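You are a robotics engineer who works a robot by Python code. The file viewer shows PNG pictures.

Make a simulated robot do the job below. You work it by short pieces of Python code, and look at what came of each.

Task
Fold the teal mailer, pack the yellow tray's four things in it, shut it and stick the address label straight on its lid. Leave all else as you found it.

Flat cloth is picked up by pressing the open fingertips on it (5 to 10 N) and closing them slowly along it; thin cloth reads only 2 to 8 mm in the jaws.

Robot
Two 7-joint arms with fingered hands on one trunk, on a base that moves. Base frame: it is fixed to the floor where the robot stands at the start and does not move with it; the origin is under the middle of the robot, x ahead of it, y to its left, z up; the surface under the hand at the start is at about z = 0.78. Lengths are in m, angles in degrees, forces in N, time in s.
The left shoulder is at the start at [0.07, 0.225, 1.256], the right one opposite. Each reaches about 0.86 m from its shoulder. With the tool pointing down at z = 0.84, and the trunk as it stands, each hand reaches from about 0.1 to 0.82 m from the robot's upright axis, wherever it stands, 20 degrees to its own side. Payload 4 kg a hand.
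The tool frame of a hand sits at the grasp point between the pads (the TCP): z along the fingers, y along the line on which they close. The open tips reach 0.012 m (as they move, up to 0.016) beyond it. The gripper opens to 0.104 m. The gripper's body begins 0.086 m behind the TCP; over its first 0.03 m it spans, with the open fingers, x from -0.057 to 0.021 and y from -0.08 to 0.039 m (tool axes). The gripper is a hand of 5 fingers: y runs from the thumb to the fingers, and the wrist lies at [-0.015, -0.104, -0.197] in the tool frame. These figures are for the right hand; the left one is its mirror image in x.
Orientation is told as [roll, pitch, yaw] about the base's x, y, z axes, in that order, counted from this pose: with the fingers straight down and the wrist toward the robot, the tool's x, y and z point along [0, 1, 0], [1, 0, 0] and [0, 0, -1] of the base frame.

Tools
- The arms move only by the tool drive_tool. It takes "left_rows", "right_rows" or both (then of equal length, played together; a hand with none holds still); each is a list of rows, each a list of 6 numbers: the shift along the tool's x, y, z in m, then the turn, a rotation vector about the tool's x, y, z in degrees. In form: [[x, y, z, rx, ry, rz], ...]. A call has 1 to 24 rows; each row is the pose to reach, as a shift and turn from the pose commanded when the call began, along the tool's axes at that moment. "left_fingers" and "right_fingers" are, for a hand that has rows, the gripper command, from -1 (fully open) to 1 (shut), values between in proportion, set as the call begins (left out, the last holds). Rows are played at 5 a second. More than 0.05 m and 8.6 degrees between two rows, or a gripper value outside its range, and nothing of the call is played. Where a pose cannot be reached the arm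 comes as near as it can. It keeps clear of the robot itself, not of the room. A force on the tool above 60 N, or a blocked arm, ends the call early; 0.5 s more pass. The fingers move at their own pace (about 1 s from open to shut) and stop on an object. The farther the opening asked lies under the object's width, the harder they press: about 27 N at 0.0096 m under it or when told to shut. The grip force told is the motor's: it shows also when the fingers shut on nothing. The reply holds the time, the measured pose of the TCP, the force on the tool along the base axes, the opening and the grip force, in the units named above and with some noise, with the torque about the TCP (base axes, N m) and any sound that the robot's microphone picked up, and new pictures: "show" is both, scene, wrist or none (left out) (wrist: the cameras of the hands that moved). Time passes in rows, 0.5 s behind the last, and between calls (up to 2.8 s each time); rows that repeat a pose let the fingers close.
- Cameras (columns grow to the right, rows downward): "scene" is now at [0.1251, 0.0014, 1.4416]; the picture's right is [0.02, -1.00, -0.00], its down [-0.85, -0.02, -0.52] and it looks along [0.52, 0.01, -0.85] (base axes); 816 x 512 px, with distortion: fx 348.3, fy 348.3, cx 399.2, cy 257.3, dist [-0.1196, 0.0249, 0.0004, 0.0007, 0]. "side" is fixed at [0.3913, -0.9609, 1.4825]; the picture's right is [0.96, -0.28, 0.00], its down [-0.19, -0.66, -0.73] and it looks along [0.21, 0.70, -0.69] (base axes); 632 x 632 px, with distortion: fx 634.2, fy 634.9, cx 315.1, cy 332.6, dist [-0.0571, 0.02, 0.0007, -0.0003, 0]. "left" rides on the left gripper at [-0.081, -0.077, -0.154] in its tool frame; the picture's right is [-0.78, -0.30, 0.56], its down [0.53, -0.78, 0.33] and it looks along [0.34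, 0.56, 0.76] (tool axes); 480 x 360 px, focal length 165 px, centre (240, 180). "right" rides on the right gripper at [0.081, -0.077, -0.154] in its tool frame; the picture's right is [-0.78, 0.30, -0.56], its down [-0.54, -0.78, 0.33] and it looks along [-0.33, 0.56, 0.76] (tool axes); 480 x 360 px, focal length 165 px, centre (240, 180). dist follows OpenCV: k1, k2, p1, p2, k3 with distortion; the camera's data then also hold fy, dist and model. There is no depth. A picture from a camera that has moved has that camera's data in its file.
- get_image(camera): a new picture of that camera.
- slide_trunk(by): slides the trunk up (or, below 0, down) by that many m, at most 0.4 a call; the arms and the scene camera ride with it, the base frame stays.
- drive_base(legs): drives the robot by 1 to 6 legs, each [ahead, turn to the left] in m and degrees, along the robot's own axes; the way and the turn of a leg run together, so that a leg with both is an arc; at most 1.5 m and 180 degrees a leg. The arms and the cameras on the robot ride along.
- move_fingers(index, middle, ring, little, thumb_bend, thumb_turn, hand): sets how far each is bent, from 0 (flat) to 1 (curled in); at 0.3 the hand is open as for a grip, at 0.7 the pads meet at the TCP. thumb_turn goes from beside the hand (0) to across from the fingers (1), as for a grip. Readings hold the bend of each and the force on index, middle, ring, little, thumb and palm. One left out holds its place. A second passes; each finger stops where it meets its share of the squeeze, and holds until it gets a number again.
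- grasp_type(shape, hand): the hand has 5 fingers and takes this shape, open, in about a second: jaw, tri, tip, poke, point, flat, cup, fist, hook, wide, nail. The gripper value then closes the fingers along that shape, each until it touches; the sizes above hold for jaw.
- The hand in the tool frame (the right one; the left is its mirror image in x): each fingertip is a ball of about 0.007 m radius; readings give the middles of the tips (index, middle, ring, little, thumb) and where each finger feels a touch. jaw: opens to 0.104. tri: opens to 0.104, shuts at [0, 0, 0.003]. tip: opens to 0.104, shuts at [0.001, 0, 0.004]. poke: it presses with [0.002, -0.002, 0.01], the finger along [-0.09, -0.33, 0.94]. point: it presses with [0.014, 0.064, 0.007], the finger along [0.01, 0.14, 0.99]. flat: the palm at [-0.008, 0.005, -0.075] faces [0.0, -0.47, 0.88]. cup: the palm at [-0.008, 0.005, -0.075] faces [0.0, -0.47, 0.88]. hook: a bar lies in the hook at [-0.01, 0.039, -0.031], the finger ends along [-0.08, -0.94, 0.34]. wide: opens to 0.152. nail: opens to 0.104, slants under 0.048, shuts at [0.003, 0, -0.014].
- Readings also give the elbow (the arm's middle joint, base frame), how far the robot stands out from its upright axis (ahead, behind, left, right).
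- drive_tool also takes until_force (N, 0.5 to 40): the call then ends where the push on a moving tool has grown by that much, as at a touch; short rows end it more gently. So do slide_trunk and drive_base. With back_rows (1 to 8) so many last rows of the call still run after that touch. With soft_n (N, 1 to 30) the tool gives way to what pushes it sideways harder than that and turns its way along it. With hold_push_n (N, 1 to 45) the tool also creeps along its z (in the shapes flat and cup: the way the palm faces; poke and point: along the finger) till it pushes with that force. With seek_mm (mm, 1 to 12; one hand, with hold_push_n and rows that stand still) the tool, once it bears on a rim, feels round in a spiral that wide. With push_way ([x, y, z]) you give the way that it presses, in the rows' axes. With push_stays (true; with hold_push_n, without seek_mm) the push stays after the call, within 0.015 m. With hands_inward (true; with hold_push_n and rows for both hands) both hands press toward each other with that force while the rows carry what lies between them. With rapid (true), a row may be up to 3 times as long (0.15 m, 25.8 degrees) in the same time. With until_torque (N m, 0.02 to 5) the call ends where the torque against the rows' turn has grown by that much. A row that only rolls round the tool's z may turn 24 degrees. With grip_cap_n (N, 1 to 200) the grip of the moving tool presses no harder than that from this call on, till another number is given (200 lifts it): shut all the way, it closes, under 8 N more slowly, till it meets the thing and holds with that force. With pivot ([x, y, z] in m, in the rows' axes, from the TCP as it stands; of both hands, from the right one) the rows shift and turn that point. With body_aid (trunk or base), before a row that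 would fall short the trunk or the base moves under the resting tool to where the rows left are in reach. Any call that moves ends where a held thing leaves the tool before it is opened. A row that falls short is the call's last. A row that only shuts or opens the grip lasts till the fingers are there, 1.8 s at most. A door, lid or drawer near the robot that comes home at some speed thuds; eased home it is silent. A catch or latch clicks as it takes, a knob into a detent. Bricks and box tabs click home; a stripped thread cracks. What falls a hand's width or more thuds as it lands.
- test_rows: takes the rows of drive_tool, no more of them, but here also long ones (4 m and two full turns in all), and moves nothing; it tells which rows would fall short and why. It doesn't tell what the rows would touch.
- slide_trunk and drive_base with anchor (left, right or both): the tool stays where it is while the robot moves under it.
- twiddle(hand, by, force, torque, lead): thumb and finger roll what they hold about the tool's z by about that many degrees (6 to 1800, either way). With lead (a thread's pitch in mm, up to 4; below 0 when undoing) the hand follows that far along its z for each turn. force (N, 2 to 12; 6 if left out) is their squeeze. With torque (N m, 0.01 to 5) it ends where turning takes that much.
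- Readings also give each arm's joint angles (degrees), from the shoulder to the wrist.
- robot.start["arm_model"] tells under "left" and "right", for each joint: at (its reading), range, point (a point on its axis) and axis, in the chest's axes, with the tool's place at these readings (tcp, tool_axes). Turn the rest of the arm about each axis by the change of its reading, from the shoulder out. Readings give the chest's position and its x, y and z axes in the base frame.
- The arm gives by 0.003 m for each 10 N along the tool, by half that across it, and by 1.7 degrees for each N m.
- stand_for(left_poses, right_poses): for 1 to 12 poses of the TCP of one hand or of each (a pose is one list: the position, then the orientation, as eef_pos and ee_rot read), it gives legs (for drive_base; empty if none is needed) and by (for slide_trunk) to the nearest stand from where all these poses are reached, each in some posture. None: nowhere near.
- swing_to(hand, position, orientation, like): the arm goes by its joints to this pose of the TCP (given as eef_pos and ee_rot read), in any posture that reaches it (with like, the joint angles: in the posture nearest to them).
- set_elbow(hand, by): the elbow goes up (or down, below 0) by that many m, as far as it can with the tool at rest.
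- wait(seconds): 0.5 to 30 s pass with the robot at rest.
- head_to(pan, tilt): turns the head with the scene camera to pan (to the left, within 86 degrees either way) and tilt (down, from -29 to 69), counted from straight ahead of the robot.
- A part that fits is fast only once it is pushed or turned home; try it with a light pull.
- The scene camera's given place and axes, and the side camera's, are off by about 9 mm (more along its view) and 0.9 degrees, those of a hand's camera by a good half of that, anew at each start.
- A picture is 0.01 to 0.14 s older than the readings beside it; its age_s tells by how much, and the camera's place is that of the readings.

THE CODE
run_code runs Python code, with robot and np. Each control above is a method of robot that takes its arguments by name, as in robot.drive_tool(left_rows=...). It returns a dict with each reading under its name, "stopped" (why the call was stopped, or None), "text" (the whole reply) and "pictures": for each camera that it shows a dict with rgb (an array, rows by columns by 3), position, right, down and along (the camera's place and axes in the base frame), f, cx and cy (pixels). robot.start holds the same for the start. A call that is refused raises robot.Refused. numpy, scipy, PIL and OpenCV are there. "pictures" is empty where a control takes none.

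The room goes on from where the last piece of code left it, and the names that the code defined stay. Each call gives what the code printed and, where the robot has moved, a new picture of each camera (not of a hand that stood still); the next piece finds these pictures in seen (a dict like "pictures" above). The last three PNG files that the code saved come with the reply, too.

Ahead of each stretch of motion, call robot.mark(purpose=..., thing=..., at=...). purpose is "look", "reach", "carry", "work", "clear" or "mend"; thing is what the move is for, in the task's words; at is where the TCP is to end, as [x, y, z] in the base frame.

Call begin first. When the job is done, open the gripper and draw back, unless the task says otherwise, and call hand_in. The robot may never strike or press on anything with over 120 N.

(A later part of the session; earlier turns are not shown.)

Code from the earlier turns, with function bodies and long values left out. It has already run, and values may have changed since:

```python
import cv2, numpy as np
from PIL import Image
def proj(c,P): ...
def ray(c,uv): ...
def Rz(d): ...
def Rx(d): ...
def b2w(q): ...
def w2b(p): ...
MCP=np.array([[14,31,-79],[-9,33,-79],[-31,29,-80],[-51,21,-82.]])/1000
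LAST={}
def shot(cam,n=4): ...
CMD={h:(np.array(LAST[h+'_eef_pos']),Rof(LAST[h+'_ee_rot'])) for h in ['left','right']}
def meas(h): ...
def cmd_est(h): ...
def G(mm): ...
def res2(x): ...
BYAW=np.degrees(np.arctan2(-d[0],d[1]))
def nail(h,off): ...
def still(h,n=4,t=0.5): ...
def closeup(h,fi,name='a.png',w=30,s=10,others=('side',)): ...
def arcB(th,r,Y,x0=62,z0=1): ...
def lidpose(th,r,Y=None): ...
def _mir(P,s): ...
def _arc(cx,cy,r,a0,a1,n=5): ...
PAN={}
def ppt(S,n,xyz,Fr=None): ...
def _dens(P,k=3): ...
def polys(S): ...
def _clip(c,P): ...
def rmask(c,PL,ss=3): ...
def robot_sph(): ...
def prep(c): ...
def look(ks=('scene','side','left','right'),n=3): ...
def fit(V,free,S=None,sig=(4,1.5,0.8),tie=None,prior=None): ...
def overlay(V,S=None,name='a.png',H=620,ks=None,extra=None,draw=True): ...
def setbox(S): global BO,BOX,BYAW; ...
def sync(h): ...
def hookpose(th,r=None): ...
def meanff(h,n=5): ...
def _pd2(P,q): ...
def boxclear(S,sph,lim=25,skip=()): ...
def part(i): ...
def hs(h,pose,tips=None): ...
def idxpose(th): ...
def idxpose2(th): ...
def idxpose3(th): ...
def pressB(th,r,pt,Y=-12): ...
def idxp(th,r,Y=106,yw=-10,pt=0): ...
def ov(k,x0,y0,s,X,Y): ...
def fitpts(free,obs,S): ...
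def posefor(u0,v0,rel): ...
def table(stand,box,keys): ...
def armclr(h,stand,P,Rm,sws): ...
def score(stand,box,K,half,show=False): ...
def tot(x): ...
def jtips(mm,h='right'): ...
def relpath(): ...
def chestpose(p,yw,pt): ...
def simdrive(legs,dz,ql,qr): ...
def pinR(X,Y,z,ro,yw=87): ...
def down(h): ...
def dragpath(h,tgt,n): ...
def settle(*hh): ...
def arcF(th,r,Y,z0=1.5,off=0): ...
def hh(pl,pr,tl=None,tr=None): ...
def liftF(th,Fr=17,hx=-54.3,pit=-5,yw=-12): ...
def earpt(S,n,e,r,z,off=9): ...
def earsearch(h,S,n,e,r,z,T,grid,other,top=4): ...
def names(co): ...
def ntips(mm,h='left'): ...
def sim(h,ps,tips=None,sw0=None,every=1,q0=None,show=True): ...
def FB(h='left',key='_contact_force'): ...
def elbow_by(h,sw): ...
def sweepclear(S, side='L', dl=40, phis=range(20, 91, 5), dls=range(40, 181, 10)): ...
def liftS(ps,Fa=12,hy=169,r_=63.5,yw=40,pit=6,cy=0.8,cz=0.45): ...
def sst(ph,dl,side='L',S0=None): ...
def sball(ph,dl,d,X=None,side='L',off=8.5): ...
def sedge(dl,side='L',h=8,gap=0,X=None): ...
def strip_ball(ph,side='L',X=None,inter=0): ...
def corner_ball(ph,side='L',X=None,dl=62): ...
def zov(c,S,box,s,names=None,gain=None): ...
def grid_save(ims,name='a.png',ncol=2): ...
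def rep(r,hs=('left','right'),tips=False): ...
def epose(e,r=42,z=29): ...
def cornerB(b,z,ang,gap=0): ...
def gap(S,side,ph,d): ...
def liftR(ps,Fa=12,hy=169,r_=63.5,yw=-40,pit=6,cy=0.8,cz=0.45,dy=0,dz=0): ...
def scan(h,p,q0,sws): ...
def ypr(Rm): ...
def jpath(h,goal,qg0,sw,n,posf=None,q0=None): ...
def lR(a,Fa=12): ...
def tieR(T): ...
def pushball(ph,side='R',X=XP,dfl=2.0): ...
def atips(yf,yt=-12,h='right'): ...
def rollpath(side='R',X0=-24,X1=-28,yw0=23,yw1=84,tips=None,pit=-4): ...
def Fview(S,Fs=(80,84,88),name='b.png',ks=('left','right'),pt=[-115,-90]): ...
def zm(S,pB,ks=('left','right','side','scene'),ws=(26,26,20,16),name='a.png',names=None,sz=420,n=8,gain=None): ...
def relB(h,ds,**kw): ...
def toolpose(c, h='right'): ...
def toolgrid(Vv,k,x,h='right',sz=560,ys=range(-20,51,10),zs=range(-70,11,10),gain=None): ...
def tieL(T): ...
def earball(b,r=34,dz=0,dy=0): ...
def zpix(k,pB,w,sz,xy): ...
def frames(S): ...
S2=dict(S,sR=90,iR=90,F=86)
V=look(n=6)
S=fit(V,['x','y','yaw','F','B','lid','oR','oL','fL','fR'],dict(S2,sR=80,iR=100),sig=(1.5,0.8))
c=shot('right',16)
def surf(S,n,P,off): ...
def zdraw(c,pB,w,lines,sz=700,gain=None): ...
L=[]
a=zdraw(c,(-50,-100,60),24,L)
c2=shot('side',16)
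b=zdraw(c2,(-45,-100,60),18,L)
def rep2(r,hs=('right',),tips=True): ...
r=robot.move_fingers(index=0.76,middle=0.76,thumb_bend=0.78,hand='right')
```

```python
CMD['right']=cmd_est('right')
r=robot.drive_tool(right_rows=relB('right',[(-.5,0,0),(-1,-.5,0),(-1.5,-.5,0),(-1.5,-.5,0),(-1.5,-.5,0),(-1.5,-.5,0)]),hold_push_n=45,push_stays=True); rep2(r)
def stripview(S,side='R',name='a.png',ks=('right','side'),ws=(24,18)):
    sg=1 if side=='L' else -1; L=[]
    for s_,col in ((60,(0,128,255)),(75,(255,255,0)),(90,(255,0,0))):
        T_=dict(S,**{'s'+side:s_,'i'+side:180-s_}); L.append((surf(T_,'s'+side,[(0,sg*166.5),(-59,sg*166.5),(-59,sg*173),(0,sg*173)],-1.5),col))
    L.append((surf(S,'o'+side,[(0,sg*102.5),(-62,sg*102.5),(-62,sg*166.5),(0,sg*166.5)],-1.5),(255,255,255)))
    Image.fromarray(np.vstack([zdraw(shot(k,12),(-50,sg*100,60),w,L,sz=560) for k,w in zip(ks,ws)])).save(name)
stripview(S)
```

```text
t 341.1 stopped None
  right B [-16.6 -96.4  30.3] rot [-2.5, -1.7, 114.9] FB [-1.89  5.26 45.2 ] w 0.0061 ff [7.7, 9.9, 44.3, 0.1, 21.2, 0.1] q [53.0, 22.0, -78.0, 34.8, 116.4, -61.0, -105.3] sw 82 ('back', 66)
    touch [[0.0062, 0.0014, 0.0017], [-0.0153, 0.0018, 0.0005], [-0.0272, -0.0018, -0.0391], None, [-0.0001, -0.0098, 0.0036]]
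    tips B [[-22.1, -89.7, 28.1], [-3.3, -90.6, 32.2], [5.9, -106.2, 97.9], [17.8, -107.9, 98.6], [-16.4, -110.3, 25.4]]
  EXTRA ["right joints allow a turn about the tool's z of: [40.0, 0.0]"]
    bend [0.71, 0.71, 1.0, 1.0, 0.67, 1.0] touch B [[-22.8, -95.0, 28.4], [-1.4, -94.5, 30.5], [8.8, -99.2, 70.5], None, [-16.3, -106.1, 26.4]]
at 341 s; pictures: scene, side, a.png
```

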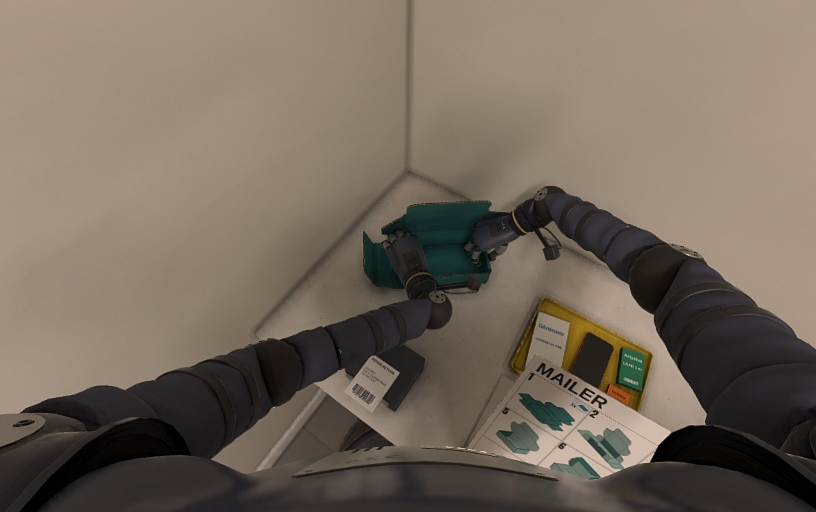

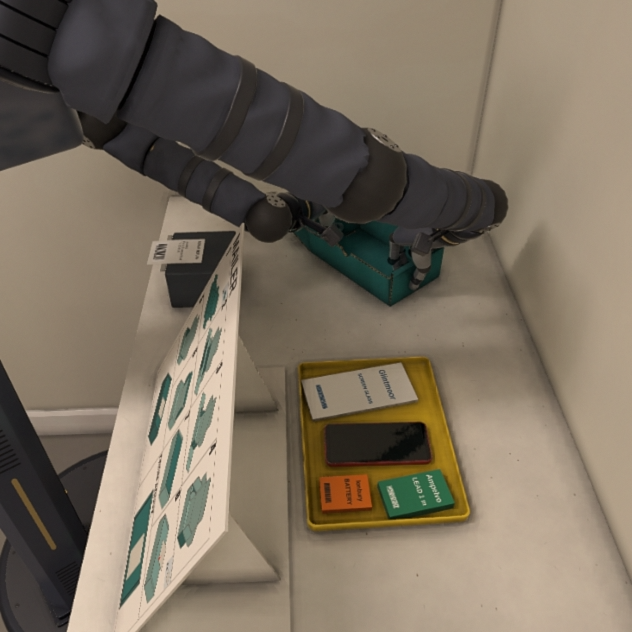

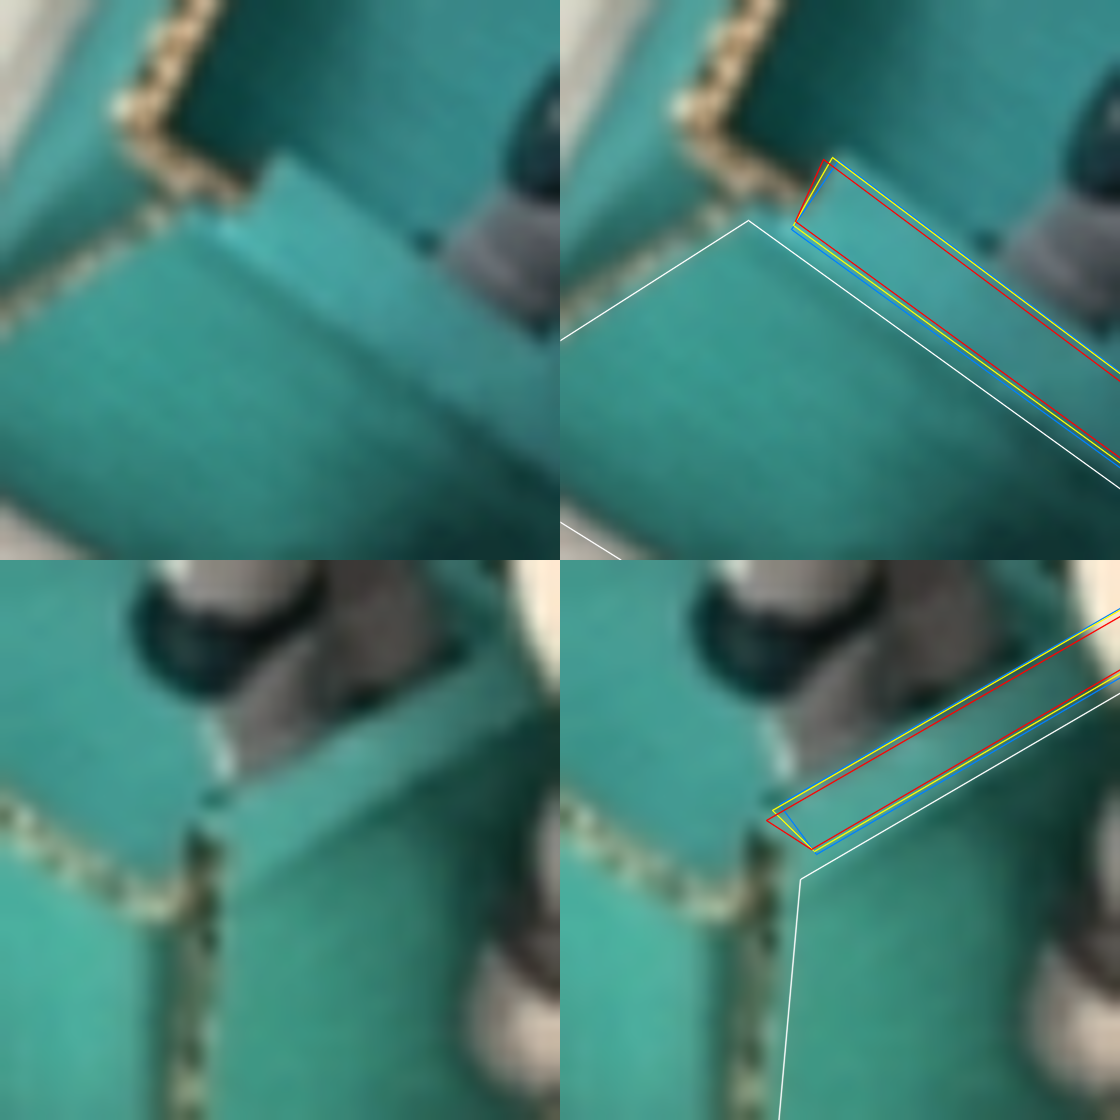

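```python
print([j['range'] for j in robot.start['arm_model']['right']['joints']] if 'joints' in robot.start['arm_model']['right'] else robot.start['arm_model']['right'].keys())
def relBR(h,ds):
    Q=CMD[h][1]; M=Q.T@Rz(BYAW)
    return [list(map(float,np.r_[M@np.array(d[:3],float)/1000, M@np.array(d[3:],float)])) for d in ds]
CMD['right']=meas('right')
rw=relBR('right',[(1,0,5,0,0,0),(2.5,0,11,1,0,0),(3.5,0,15,3.5,0,0),(3.5,0,16,6.5,0,0),(3.5,0,16,8,0,0)])
print(robot.test_rows(right_rows=rw)['text'][:600])
p,Rm=meas('right'); ps=[(p,Rz(BYAW)@Rx(a)@Rz(-BYAW)@Rm) for a in (0,4,8,12)]
o=sim('right',ps)
for P in ps: print(boxclear(dict(S,sR=68,iR=112),hs('right',P),lim=12), hh(meas('left'),P))
```

```text
dict_keys(['at', 'range', 'point', 'axis', 'slides', 'tcp', 'tool_axes'])
every row is in reach
right fingertips at the last pose, as now bent (base frame): [[0.771, -0.196, 0.802], [0.79, -0.189, 0.805], [0.81, -0.207, 0.867], [0.822, -0.204, 0.867], [0.785, -0.212, 0.796]]
   0 [-17. -96.  30.] e0.000 q [53, 22, -78, 34, 117, -61, -106] sw82 arm ('back', 64) hand ('back', 64)
   1 [-17. -96.  30.] e0.000 q [52, 20, -75, 28, 120, -65, -112] sw80 arm ('back', 56) hand ('back', 56)
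   2 [-17. -96.  30.] e0.000 q [53, 16, -72, 18, 123, -70, -119] sw78 arm ('back', 48) hand ('back', 48)
   3 [-17. -96.  30.] e0.008 q [52, 15, -70, 14, 125, -74, -123] sw76 arm ('back', 46) hand ('back', 41)
{'lid': (-1, 'palm'), 'eBR': (4, 'midtip'), 'eFR': (0, 'thtip'), 'oR': (-2, 'thtip'), 'sR': (6, 'ring'), 'iR': (-2, 'midtip'), 'fR': (-2, 'palm')} (75, 'cam', 'idx')
{'lid': (0, 'lit'), 'eBR': (4, 'midtip'), 'eFR': (0, 'thtip'), 'oR': (-2, 'thtip'), 'sR': (4, 'ring'), 'iR': (-2, 'midtip'), 'fR': (0, 'palm')} (76, 'cam', 'idx')
{'lid': (-1, 'lit'), 'eBR': (4, 'midtip'), 'eFR': (0, 'thtip'), 'oR': (-3, 'thtip'), 'sR': (2, 'ring'), 'iR': (-2, 'midtip'), 'fR': (0, 'lit')} (78, 'cam', 'idx')
{'lid': (0, 'lit'), 'eBR': (4, 'midtip'), 'eFR': (-1, 'thtip'), 'oR': (-3, 'thtip'), 'sR': (1, 'ring'), 'iR': (-2, 'midtip'), 'fR': (0, 'lit')} (81, 'cam', 'idx')
at 341 s; pictures: scene, side
```

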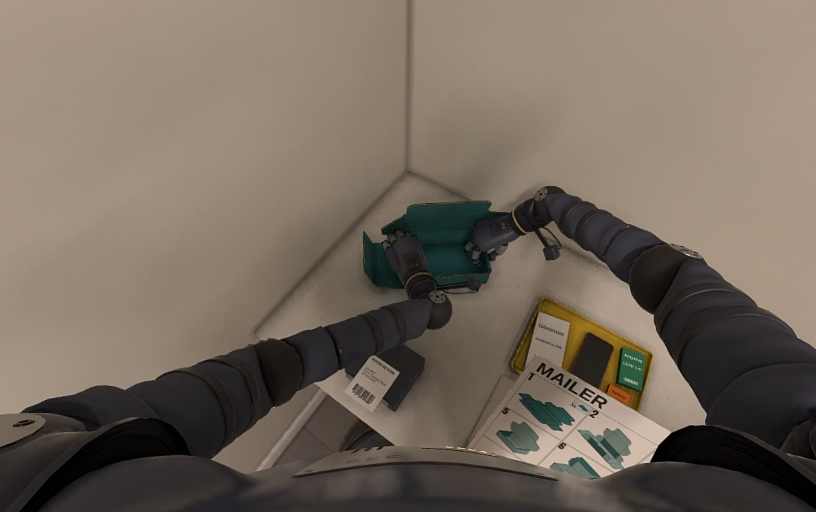

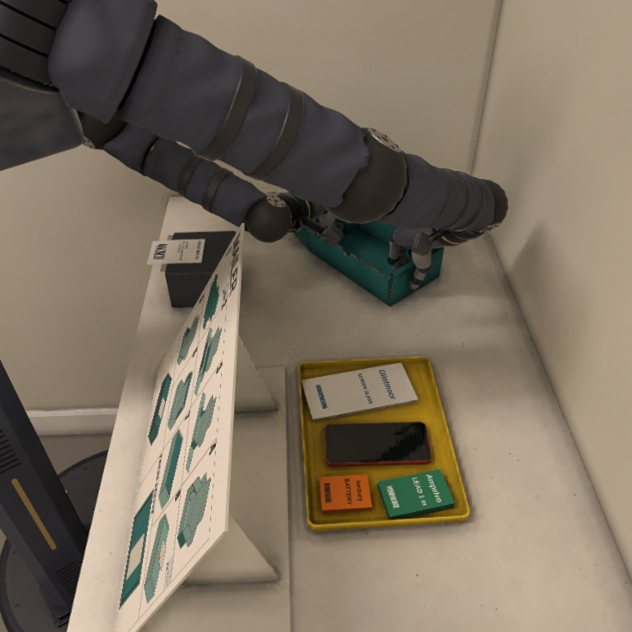

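```python
for a in (6,8):
  for dz in (0,-6):
    rw=relBR('right',[(3.5,0,16,a,0,0),(0,0,dz,a,0,0)])
    print(a,dz,robot.test_rows(right_rows=rw)['text'][:300].split('right fingertips')[0])
print(robot.start['arm_model']['right']['range'])
```

```text
6 0 every row is in reach

6 -6 right hand would fall short: row 2 (row 2: the arm is stretched; short by 0.004 m and 0.0 degrees; the last pose is in reach with the trunk moved by -0.1 m; with body_aid the robot looks for a place from which the rows are in reach)

8 0 right hand would fall short: row 2 (row 2: the arm is stretched; short by 0.005 m and 0.0 degrees; the last pose is in reach with the trunk moved by -0.1 m; with body_aid the robot looks for a place from which the rows are in reach)

8 -6 right hand would fall short: row 2 (row 2: joint 4 at its end (1 is at the shoulder); short by 0.012 m and 0.0 degrees; the last pose is in reach with the trunk moved by -0.1 m; with body_aid the robot looks for a place from which the rows are in reach)

[[-66.0, 170.0], [-23.0, 147.0], [-147.0, 147.0], [2.0, 144.0], [-164.0, 164.0], [-115.0, 115.0], [-172.0, 172.0]]
at 341 s; pictures: scene, side
```

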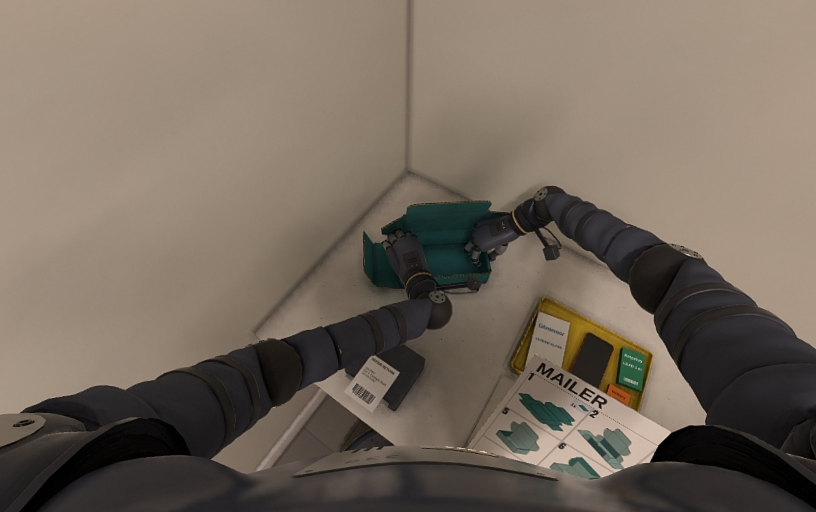

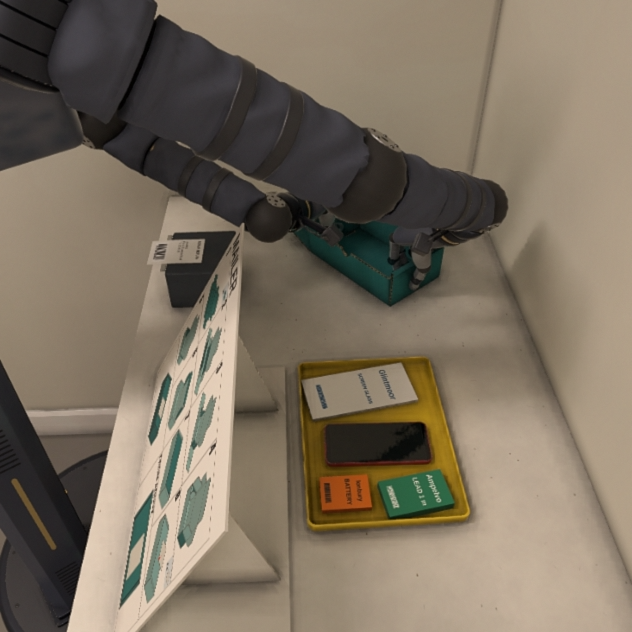

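```python
print(robot.test_rows(right_rows=relBR('right',[(3.5,0,18,8,-6,0),(0,0,-8,8,-6,0)]))['text'][:200])
rw=relBR('right',[(1,0,5,0,0,0),(2.5,0,12,1,-1,0),(3.5,0,16,3.5,-2.8,0),(3.5,0,18,6.3,-4.8,0),(3.5,0,18,8,-6,0)])
r=robot.drive_tool(right_rows=rw); rep2(r,('right','left'))
```

```text
every row is in reach
right fingertips at the last pose, as now bent (base frame): [[0.767, -0.198, 0.777], [0.785, -0.191, 0.782], [0.799, -0.212, 0.846], [0.811, -0.209, 0.847], [0.781, -0.214, 0.77
t 342.5 stopped None
  right B [-17.  -98.4  32.3] rot [-6.9, -9.2, 115.4] FB [ 3.73  8.19 13.3 ] w 0.0061 ff [8.4, 10.0, 26.4, 0.1, 17.2, 0.0] q [49.3, 25.0, -71.5, 36.6, 121.0, -61.8, -113.8] sw 79 ('back', 60)
    touch [[0.0068, 0.0033, 0.0027], [-0.0139, 0.0033, -0.0008], [-0.0262, 0.0042, -0.0338], None, [0.0013, -0.0072, 0.004]]
    tips B [[-24.6, -91.2, 29.3], [-3.1, -92.0, 35.3], [1.8, -115.7, 94.1], [12.3, -118.9, 100.9], [-16.7, -110.8, 26.6]]
  left B [10.3 89.  57. ] rot [0.4, -36.9, 38.4] FB [-2.86 -1.45 12.3 ] w 0.0309 ff [0.0, 12.0, 0.0, 0.0, 0.1, 0.0] q [27.6, -1.2, -71.5, 57.5, -50.6, -74.6, 106.2] sw 38 ('disp', 54)
    touch [None, [0.008, 0.0188, 0.0106], None, None, None]
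    tips B [[31.4, 88.0, 66.4], [27.2, 104.7, 66.8], [20.0, 119.3, 70.7], [11.5, 132.4, 80.5], [-6.7, 84.7, 40.1]]
  EXTRA ["right joints allow a turn about the tool's z of: [50.0, -10.0]"]
    bend [0.71, 0.71, 0.99, 1.0, 0.67, 1.0] touch B [[-23.5, -94.7, 29.4], [-3.4, -95.3, 35.3], [5.0, -99.8, 69.2], None, [-17.7, -104.9, 27.1]]
    bend [0.58, 0.59, 0.59, 0.59, 0.57, 1.0] touch B [None, [29.1, 102.0, 59.9], None, None, None]
at 342 s; pictures: scene, right, side
```

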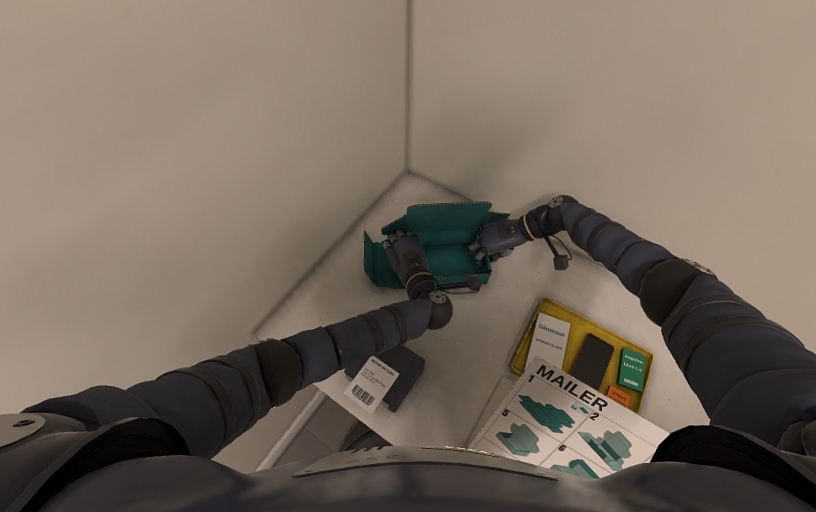

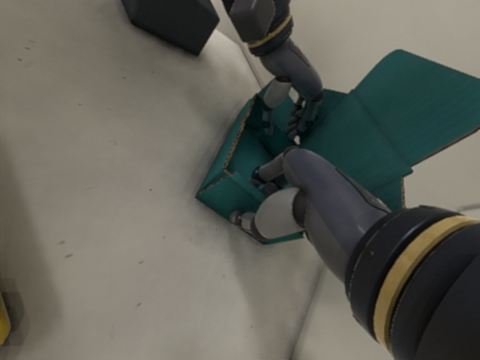

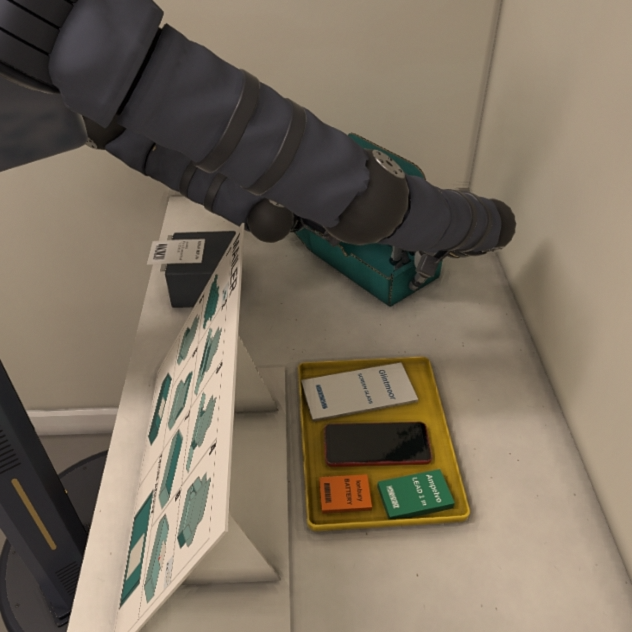

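```python
CMD['right']=meas('right')
pw=list(map(float,CMD['right'][1].T@np.array([0,0,-1.])))
r=robot.drive_tool(right_rows=relB('right',[(-1,.5,0),(-2.5,1,0),(-3.5,1.5,0),(-4,2,0),(-4,2,0),(-4,2,0),(-4,2,0),(-4,2,0)]),hold_push_n=45,push_way=pw,push_stays=True); rep2(r)
stripview(S,ks=('right','scene'),ws=(24,18))
```

```text
t 344.2 stopped None
  right B [-16.5 -98.5  30.8] rot [-8.0, -9.3, 115.4] FB [ 0.83  1.82 46.1 ] w 0.0062 ff [7.4, 9.2, 44.9, 0.0, 24.7, 0.0] q [48.9, 24.1, -70.5, 35.0, 121.0, -61.7, -115.5] sw 78 ('back', 61)
    touch [[0.0074, 0.0021, 0.0018], [-0.0136, 0.0021, -0.0014], [-0.0262, 0.0045, -0.0351], None, [0.0014, -0.0087, 0.0034]]
    tips B [[-23.7, -91.4, 28.9], [-2.8, -92.0, 34.7], [-0.1, -115.9, 94.0], [11.4, -119.2, 99.9], [-17.2, -111.1, 24.0]]
  EXTRA ["right joints allow a turn about the tool's z of: [50.0, -10.0]"]
    bend [0.71, 0.71, 0.99, 1.0, 0.67, 1.0] touch B [[-23.6, -96.1, 28.4], [-3.3, -96.8, 34.4], [4.6, -100.0, 69.4], None, [-17.3, -106.6, 25.9]]
at 344 s; pictures: scene, side, a.png
```

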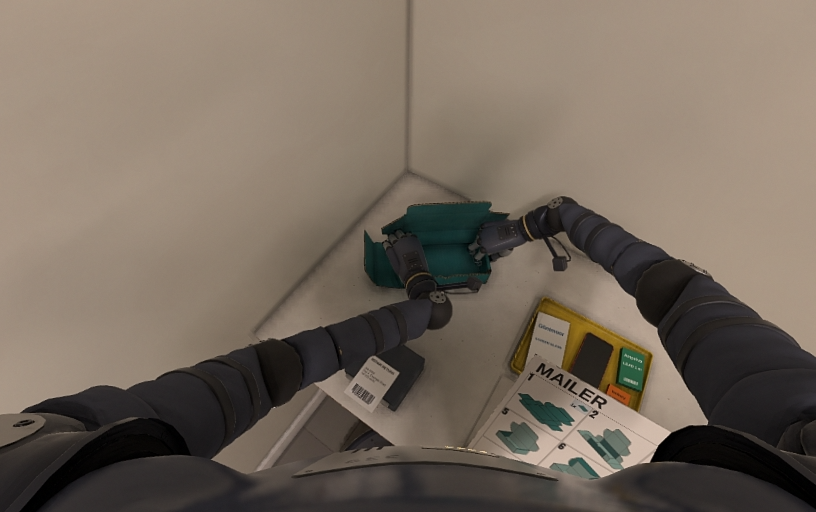

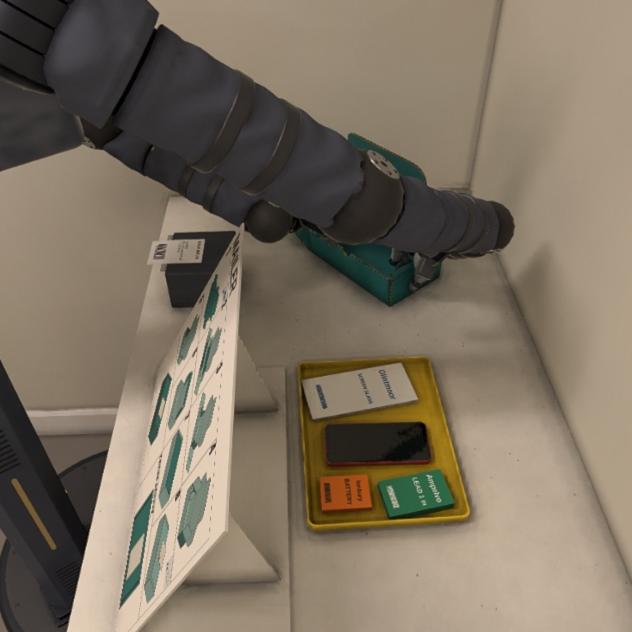

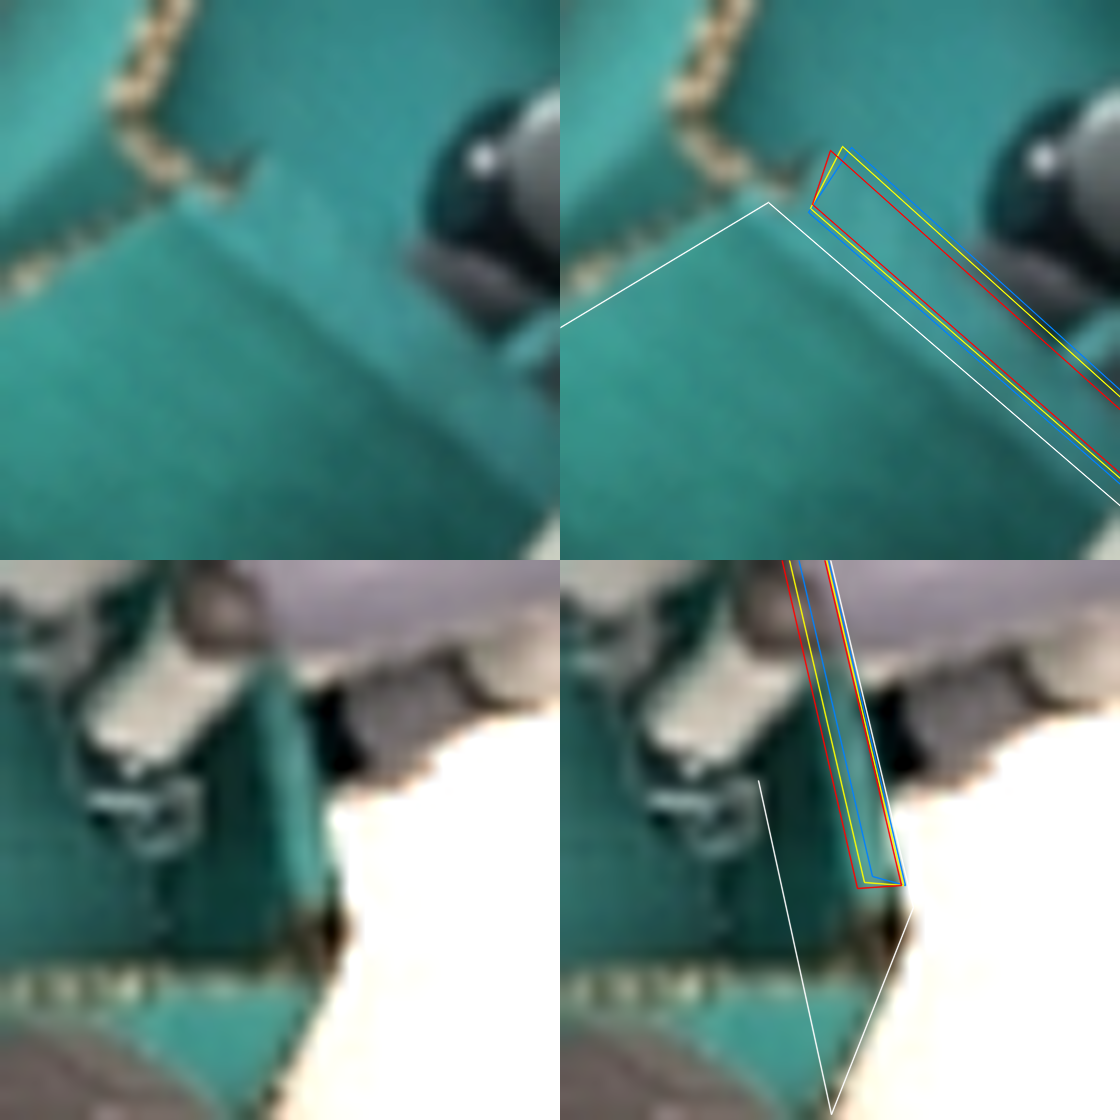

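```python
A_before={k:shot(k,12) for k in ('scene','left','right')}
r=robot.move_fingers(index=0.62,middle=0.62,hand='right'); rep2(r)
A_after={k:shot(k,12) for k in ('scene','left','right')}
def pair(a,b,pB,w,sz=560):
    out=[]
    for c in (a,b):
        u,v=proj(c,np.array([b2w(pB)]))[0].astype(int); H,W_=c['rgb'].shape[:2]; u=int(np.clip(u,w,W_-w)); v=int(np.clip(v,w,H-w))
        out.append(zov(c,None,(u-w,v-w,u+w,v+w),sz/(2*w),gain=3.2)[:sz-1,:sz-1])
    return np.hstack(out)
Image.fromarray(np.vstack([pair(A_before['scene'],A_after['scene'],(-15,-96,30),22),pair(A_before['right'],A_after['right'],(-40,-100,60),34)])).save('a.png')
```

```text
t 345.1 stopped None
  right B [-17.4 -98.6  30.4] rot [-8.1, -8.4, 115.7] FB [ 1.78  1.5  44.3 ] w 0.0223 ff [1.1, 0.0, 43.3, 0.1, 23.9, 0.0] q [49.1, 24.4, -71.1, 35.9, 120.2, -61.0, -114.8] sw 78 ('back', 62)
    touch [[0.0065, 0.0184, 0.0032], None, [-0.026, 0.0022, -0.0355], None, [-0.0001, -0.008, 0.0044]]
    tips B [[-23.7, -74.2, 31.1], [-2.2, -75.1, 35.9], [-0.5, -115.8, 94.6], [9.1, -118.7, 100.0], [-17.8, -111.4, 26.1]]
    bend [0.58, 0.59, 1.0, 1.0, 0.67, 1.0] touch B [[-23.8, -79.9, 29.0], None, [3.4, -101.6, 69.1], None, [-16.5, -105.8, 24.9]]
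at 345 s; pictures: scene, right, side, a.png
```

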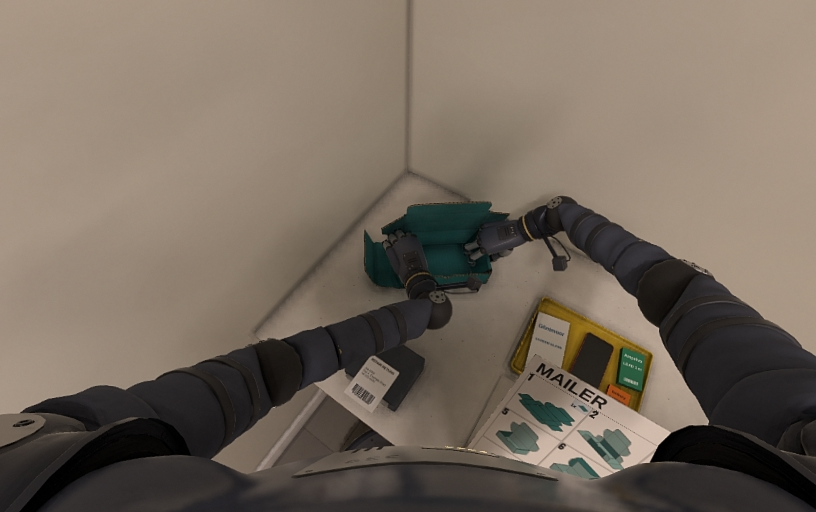

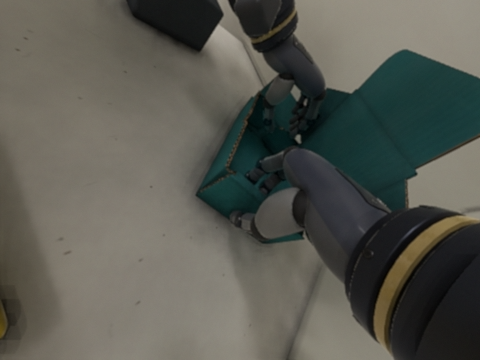

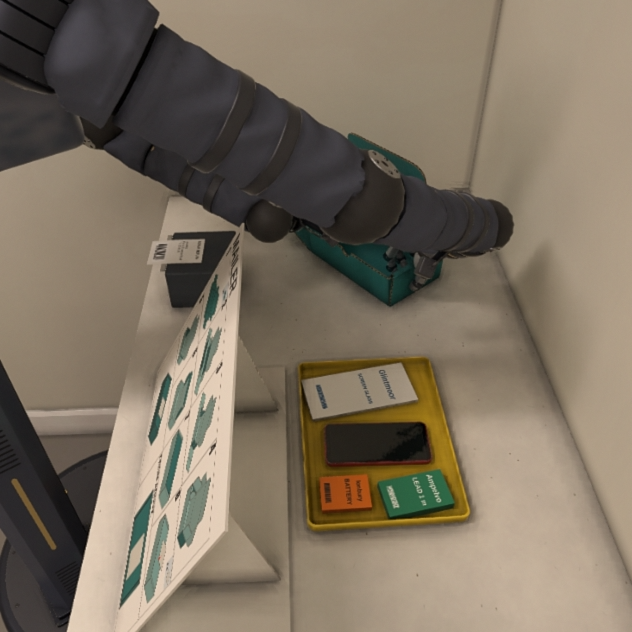

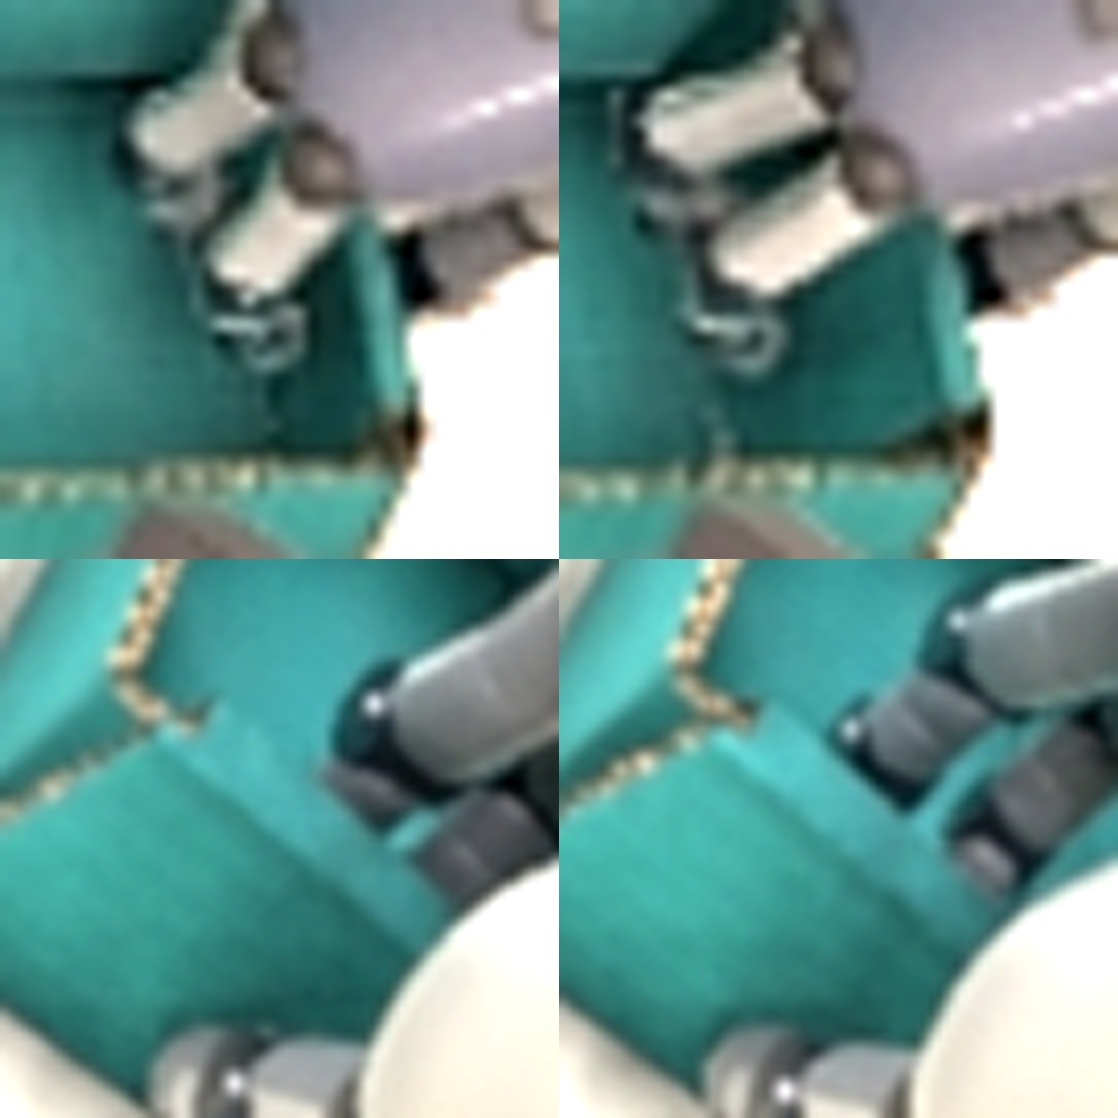

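```python
print(r['right_contact_force'],r['right_mean force'] if 'right_mean force' in r else None,r['right_moment'])
Rb=Rz(BYAW); F=Rb.T@np.array(r['right_contact_force']); M=Rb.T@np.array(r['right_moment'])
p,Rm=meas('right'); K=Rb.T@(Rm@np.array(r['right_touch'][2])); Tt=Rb.T@(Rm@np.array(r['right_touch'][4]))
print('F',F,'M',M,'K',K*1000,'T',Tt*1000)
def skew(v): return np.array([[0,-v[2],v[1]],[v[2],0,-v[0]],[-v[1],v[0],0]])
A=skew(K-Tt); b=M-np.cross(Tt,F); FK=np.linalg.lstsq(A,b,rcond=1e-6)[0]; u_=(K-Tt)/np.linalg.norm(K-Tt)
print('resid',A@FK-b)
for lam in (20,30,40,45,50,60): fk_=FK+lam*u_; print(lam,np.round(fk_,1),round(np.linalg.norm(fk_),1),np.round(F-fk_,1),round(np.linalg.norm(F-fk_),1))
print(PAN['fR']); print(PAN['B']); print(PAN['lid'])
c=shot('right',12); Image.fromarray(zov(c,None,(180,80,440,280),5)).save('a.png')
c=shot('left',12); Image.fromarray(zov(c,None,(280,0,480,240),4)).save('b.png')
```

```text
[1.0, 2.1, 44.3] [0.73, 1.27, 45.0] [-0.84, -0.88, 0.42]
F [ 1.7800417  1.4971478 44.3      ] M [-1.12906299 -0.45300858  0.42      ] K [20.80880582 -3.047114   38.7143216 ] T [ 0.87503119 -7.26277824 -5.46409852]
resid [2.98446857e-04 6.31165832e-05 6.61435723e-04]
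20 [-0.1 20.4 20.1] 28.6 [  1.9 -18.9  24.2] 30.7
30 [ 4.  21.2 29.2] 36.3 [ -2.2 -19.7  15.1] 25.0
40 [ 8.1 22.1 38.3] 44.9 [ -6.3 -20.6   6. ] 22.4
45 [10.2 22.5 42.8] 49.4 [ -8.4 -21.    1.5] 22.7
50 [12.2 23.  47.4] 54.0 [-10.4 -21.5  -3.1] 24.1
60 [16.3 23.8 56.4] 63.4 [-14.5 -22.3 -12.1] 29.3
('lid', (0, -91), (-1, 0, 0), [(127, -91), (130, -102), (138, -114), (150, -126), (164, -137), (178, -145), (217.7, -145), (236.5, -91)])
('base', (61.5, 0), (0, -1, 0), [(61.5, -100), (124.5, -100), (124.5, 100), (61.5, 100)])
('B', (124.5, 0), (0, -1, 0), [(124.5, -91), (244, -91), (244, 91), (124.5, 91)])
at 345 s; pictures: a.png, b.png
```

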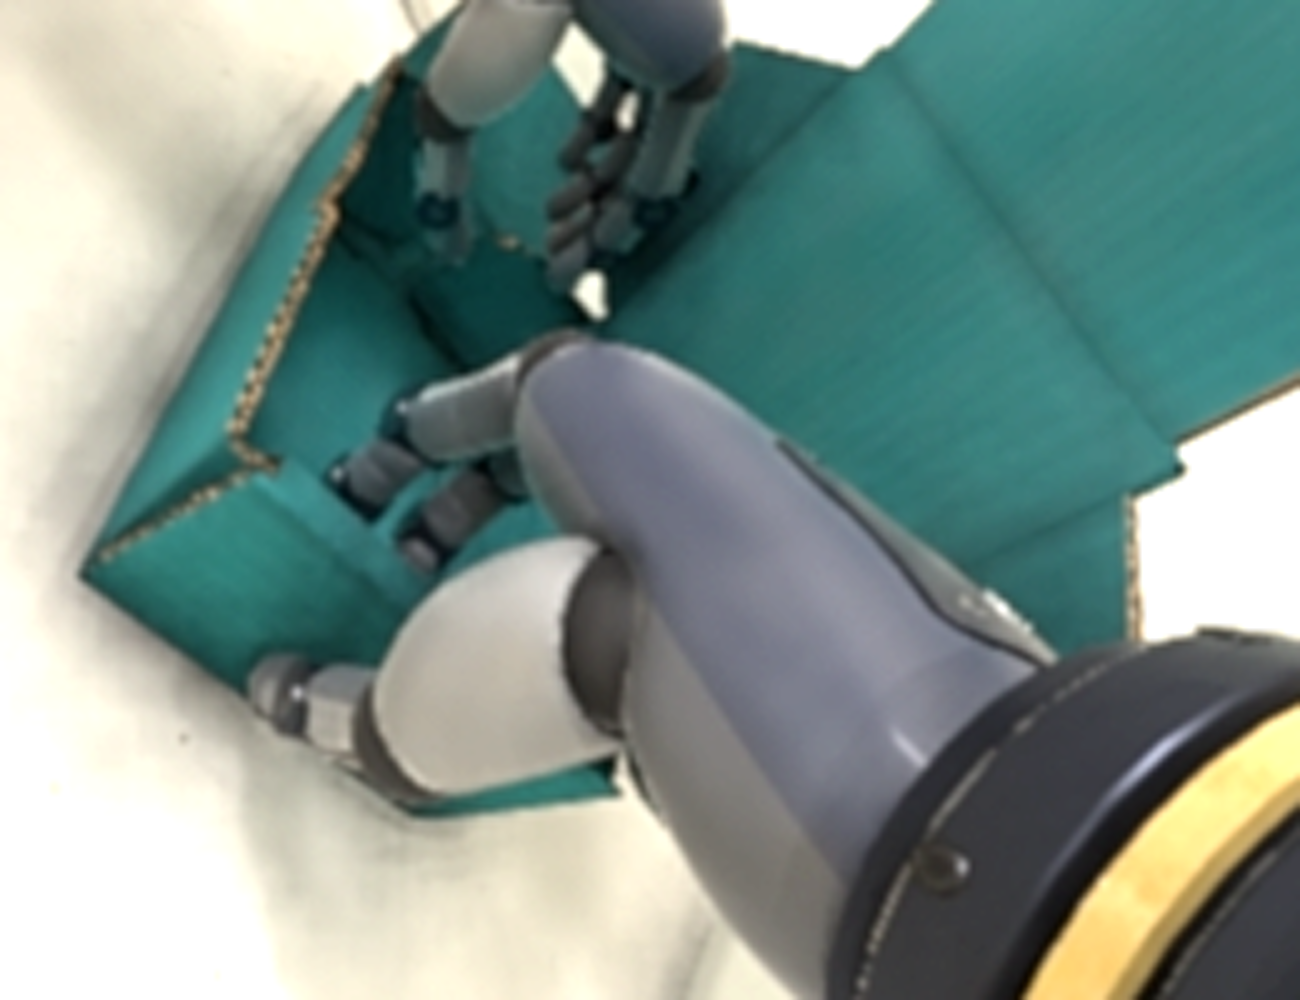

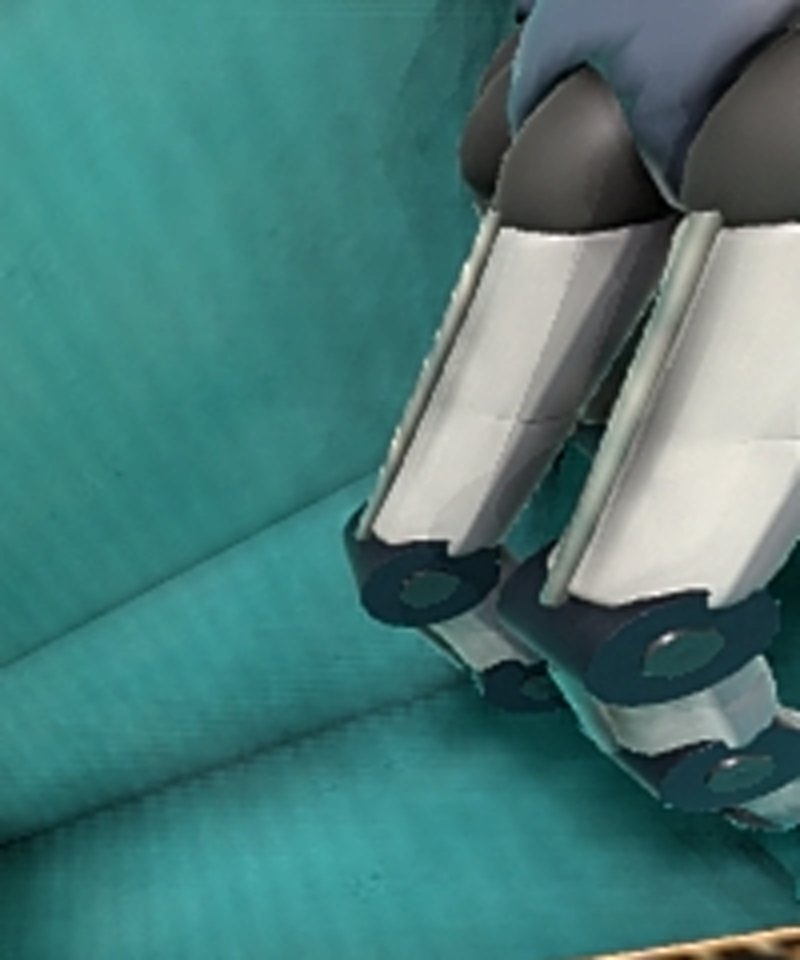

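```python
print('MCP',MCP)
p,Rm=meas('right')
def totool(c,uv,xt):
    o=np.array(c['position']); d=ray(c,uv) if True else None
    d=np.array(d[1] if isinstance(d,tuple) else d).ravel()
    ot=Rm.T@(o-p); dt=Rm.T@d; s=(xt/1000-ot[0])/dt[0]; return np.round((ot+s*dt)*1000,1)
cl=shot('left',8); cr=shot('right',8)
for nm,uv,xt in (('idxPIP',(450.5,162.5),14),('idxDIP',(465,193.7),13),('midPIP',(387.5,147.5),-3),('midDIP',(413.7,172),-4),('midMCP',(427,42),-9)):
    print('left',nm,totool(cl,uv,xt))
for nm,uv,xt in (('idxPIP',(261,165),7),('idxDIP',(250,176),7),('idxMCP',(290,152),9),('midDIP',(266,188),-11)):
    print('right',nm,totool(cr,uv,xt))
print(np.round(np.array(LAST['right_fingertips'])*1000,1))
```

```text
MCP [[ 0.014  0.031 -0.079]
 [-0.009  0.033 -0.079]
 [-0.031  0.029 -0.08 ]
 [-0.051  0.021 -0.082]]
left idxPIP [ 14.   41.2 -34.1]
left idxDIP [ 13.   35.1 -10.6]
left midPIP [ -3.   55.8 -39.2]
left midDIP [ -4.   45.8 -15.8]
left midMCP [ -9.   36.9 -78.2]
right idxPIP [  7.   47.9 -26. ]
right idxDIP [ 7.  38.9 -7.8]
right idxMCP [  9.   36.2 -74.3]
right midDIP [-11.   26.5 -22.3]
[[  6.1  24.3   2. ]
 [-15.8  23.7   0.2]
 [-25.7  -8.  -63.1]
 [-36.  -10.3 -67.5]
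 [  1.  -13.3   2.3]]
at 345 s; pictures: none, as the robot has not moved
```

```python
r=robot.move_fingers(index=0.65,middle=0.65,hand='right'); rep2(r)
def couple(r,h='right'):
    Rb=Rz(BYAW); F=Rb.T@np.array(r[h+'_contact_force']); M=Rb.T@np.array(r[h+'_moment']); print('    F',np.round(F,1),'M',np.round(M,2),'tips',np.round(np.array(LAST[h+'_fingertips'])[[0,1,4]]*1000,1).tolist())
couple(r)
CMD['right']=meas('right')
r=robot.drive_tool(right_rows=relB('right',[(1,-.5,5),(2.5,-1.5,11),(3.5,-2.5,15)])); rep2(r); couple(r)
```

```text
t 346.2 stopped None
  right B [-17.8 -98.3  30.2] rot [-8.2, -8.4, 115.7] FB [ 1.56  1.49 43.6 ] w 0.0145 ff [0.0, 3.5, 41.8, 0.0, 22.3, 0.0] q [49.0, 24.6, -71.1, 36.1, 120.3, -60.9, -114.9] sw 78 ('back', 62)
    touch [None, [-0.0088, 0.009, 0.0059], [-0.0257, 0.0028, -0.0354], None, [0.001, -0.0078, 0.0045]]
    tips B [[-24.1, -82.3, 28.8], [-8.3, -83.3, 27.8], [-1.7, -116.8, 94.3], [9.5, -118.5, 100.3], [-18.2, -111.1, 25.9]]
    bend [0.64, 0.63, 1.0, 1.0, 0.67, 1.0] touch B [None, [-8.5, -88.5, 27.0], [2.6, -100.7, 68.9], None, [-18.0, -105.3, 24.5]]
    F [ 1.6  1.5 43.6] M [-0.95 -0.61  0.32] tips [[6.4, 15.7, 2.8], [-9.1, 14.2, 5.9], [1.0, -13.3, 2.3]]
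t 347.3 stopped None
  right B [ -17.9 -102.7   31.8] rot [-7.7, -9.1, 115.3] FB [-0.96  1.75 15.3 ] w 0.0128 ff [4.3, 2.0, 24.9, 0.1, 13.3, 0.0] q [48.7, 25.5, -70.3, 37.1, 120.3, -61.7, -114.4] sw 78 ('back', 59)
    touch [[0.006, 0.0146, 0.0038], [-0.0129, 0.0129, 0.0036], [-0.0279, 0.0089, -0.0318], None, [-0.0008, -0.0024, 0.0031]]
    tips B [[-23.1, -82.8, 30.5], [-5.0, -84.6, 32.5], [-1.9, -120.8, 95.1], [9.5, -123.4, 100.1], [-17.4, -110.0, 27.5]]
  EXTRA ["right joints allow a turn about the tool's z of: [50.0, -10.0]"]
    bend [0.61, 0.61, 0.99, 1.0, 0.68, 1.0] touch B [[-23.5, -87.6, 29.6], [-4.8, -89.4, 32.0], [5.5, -99.1, 68.0], None, [-16.6, -104.5, 28.5]]
    F [-1.   1.8 15.3] M [-0.29 -0.61  0.2 ] tips [[5.5, 19.5, 3.7], [-12.7, 17.7, 3.9], [0.1, -7.9, 3.1]]
at 347 s; pictures: scene, right, side
```

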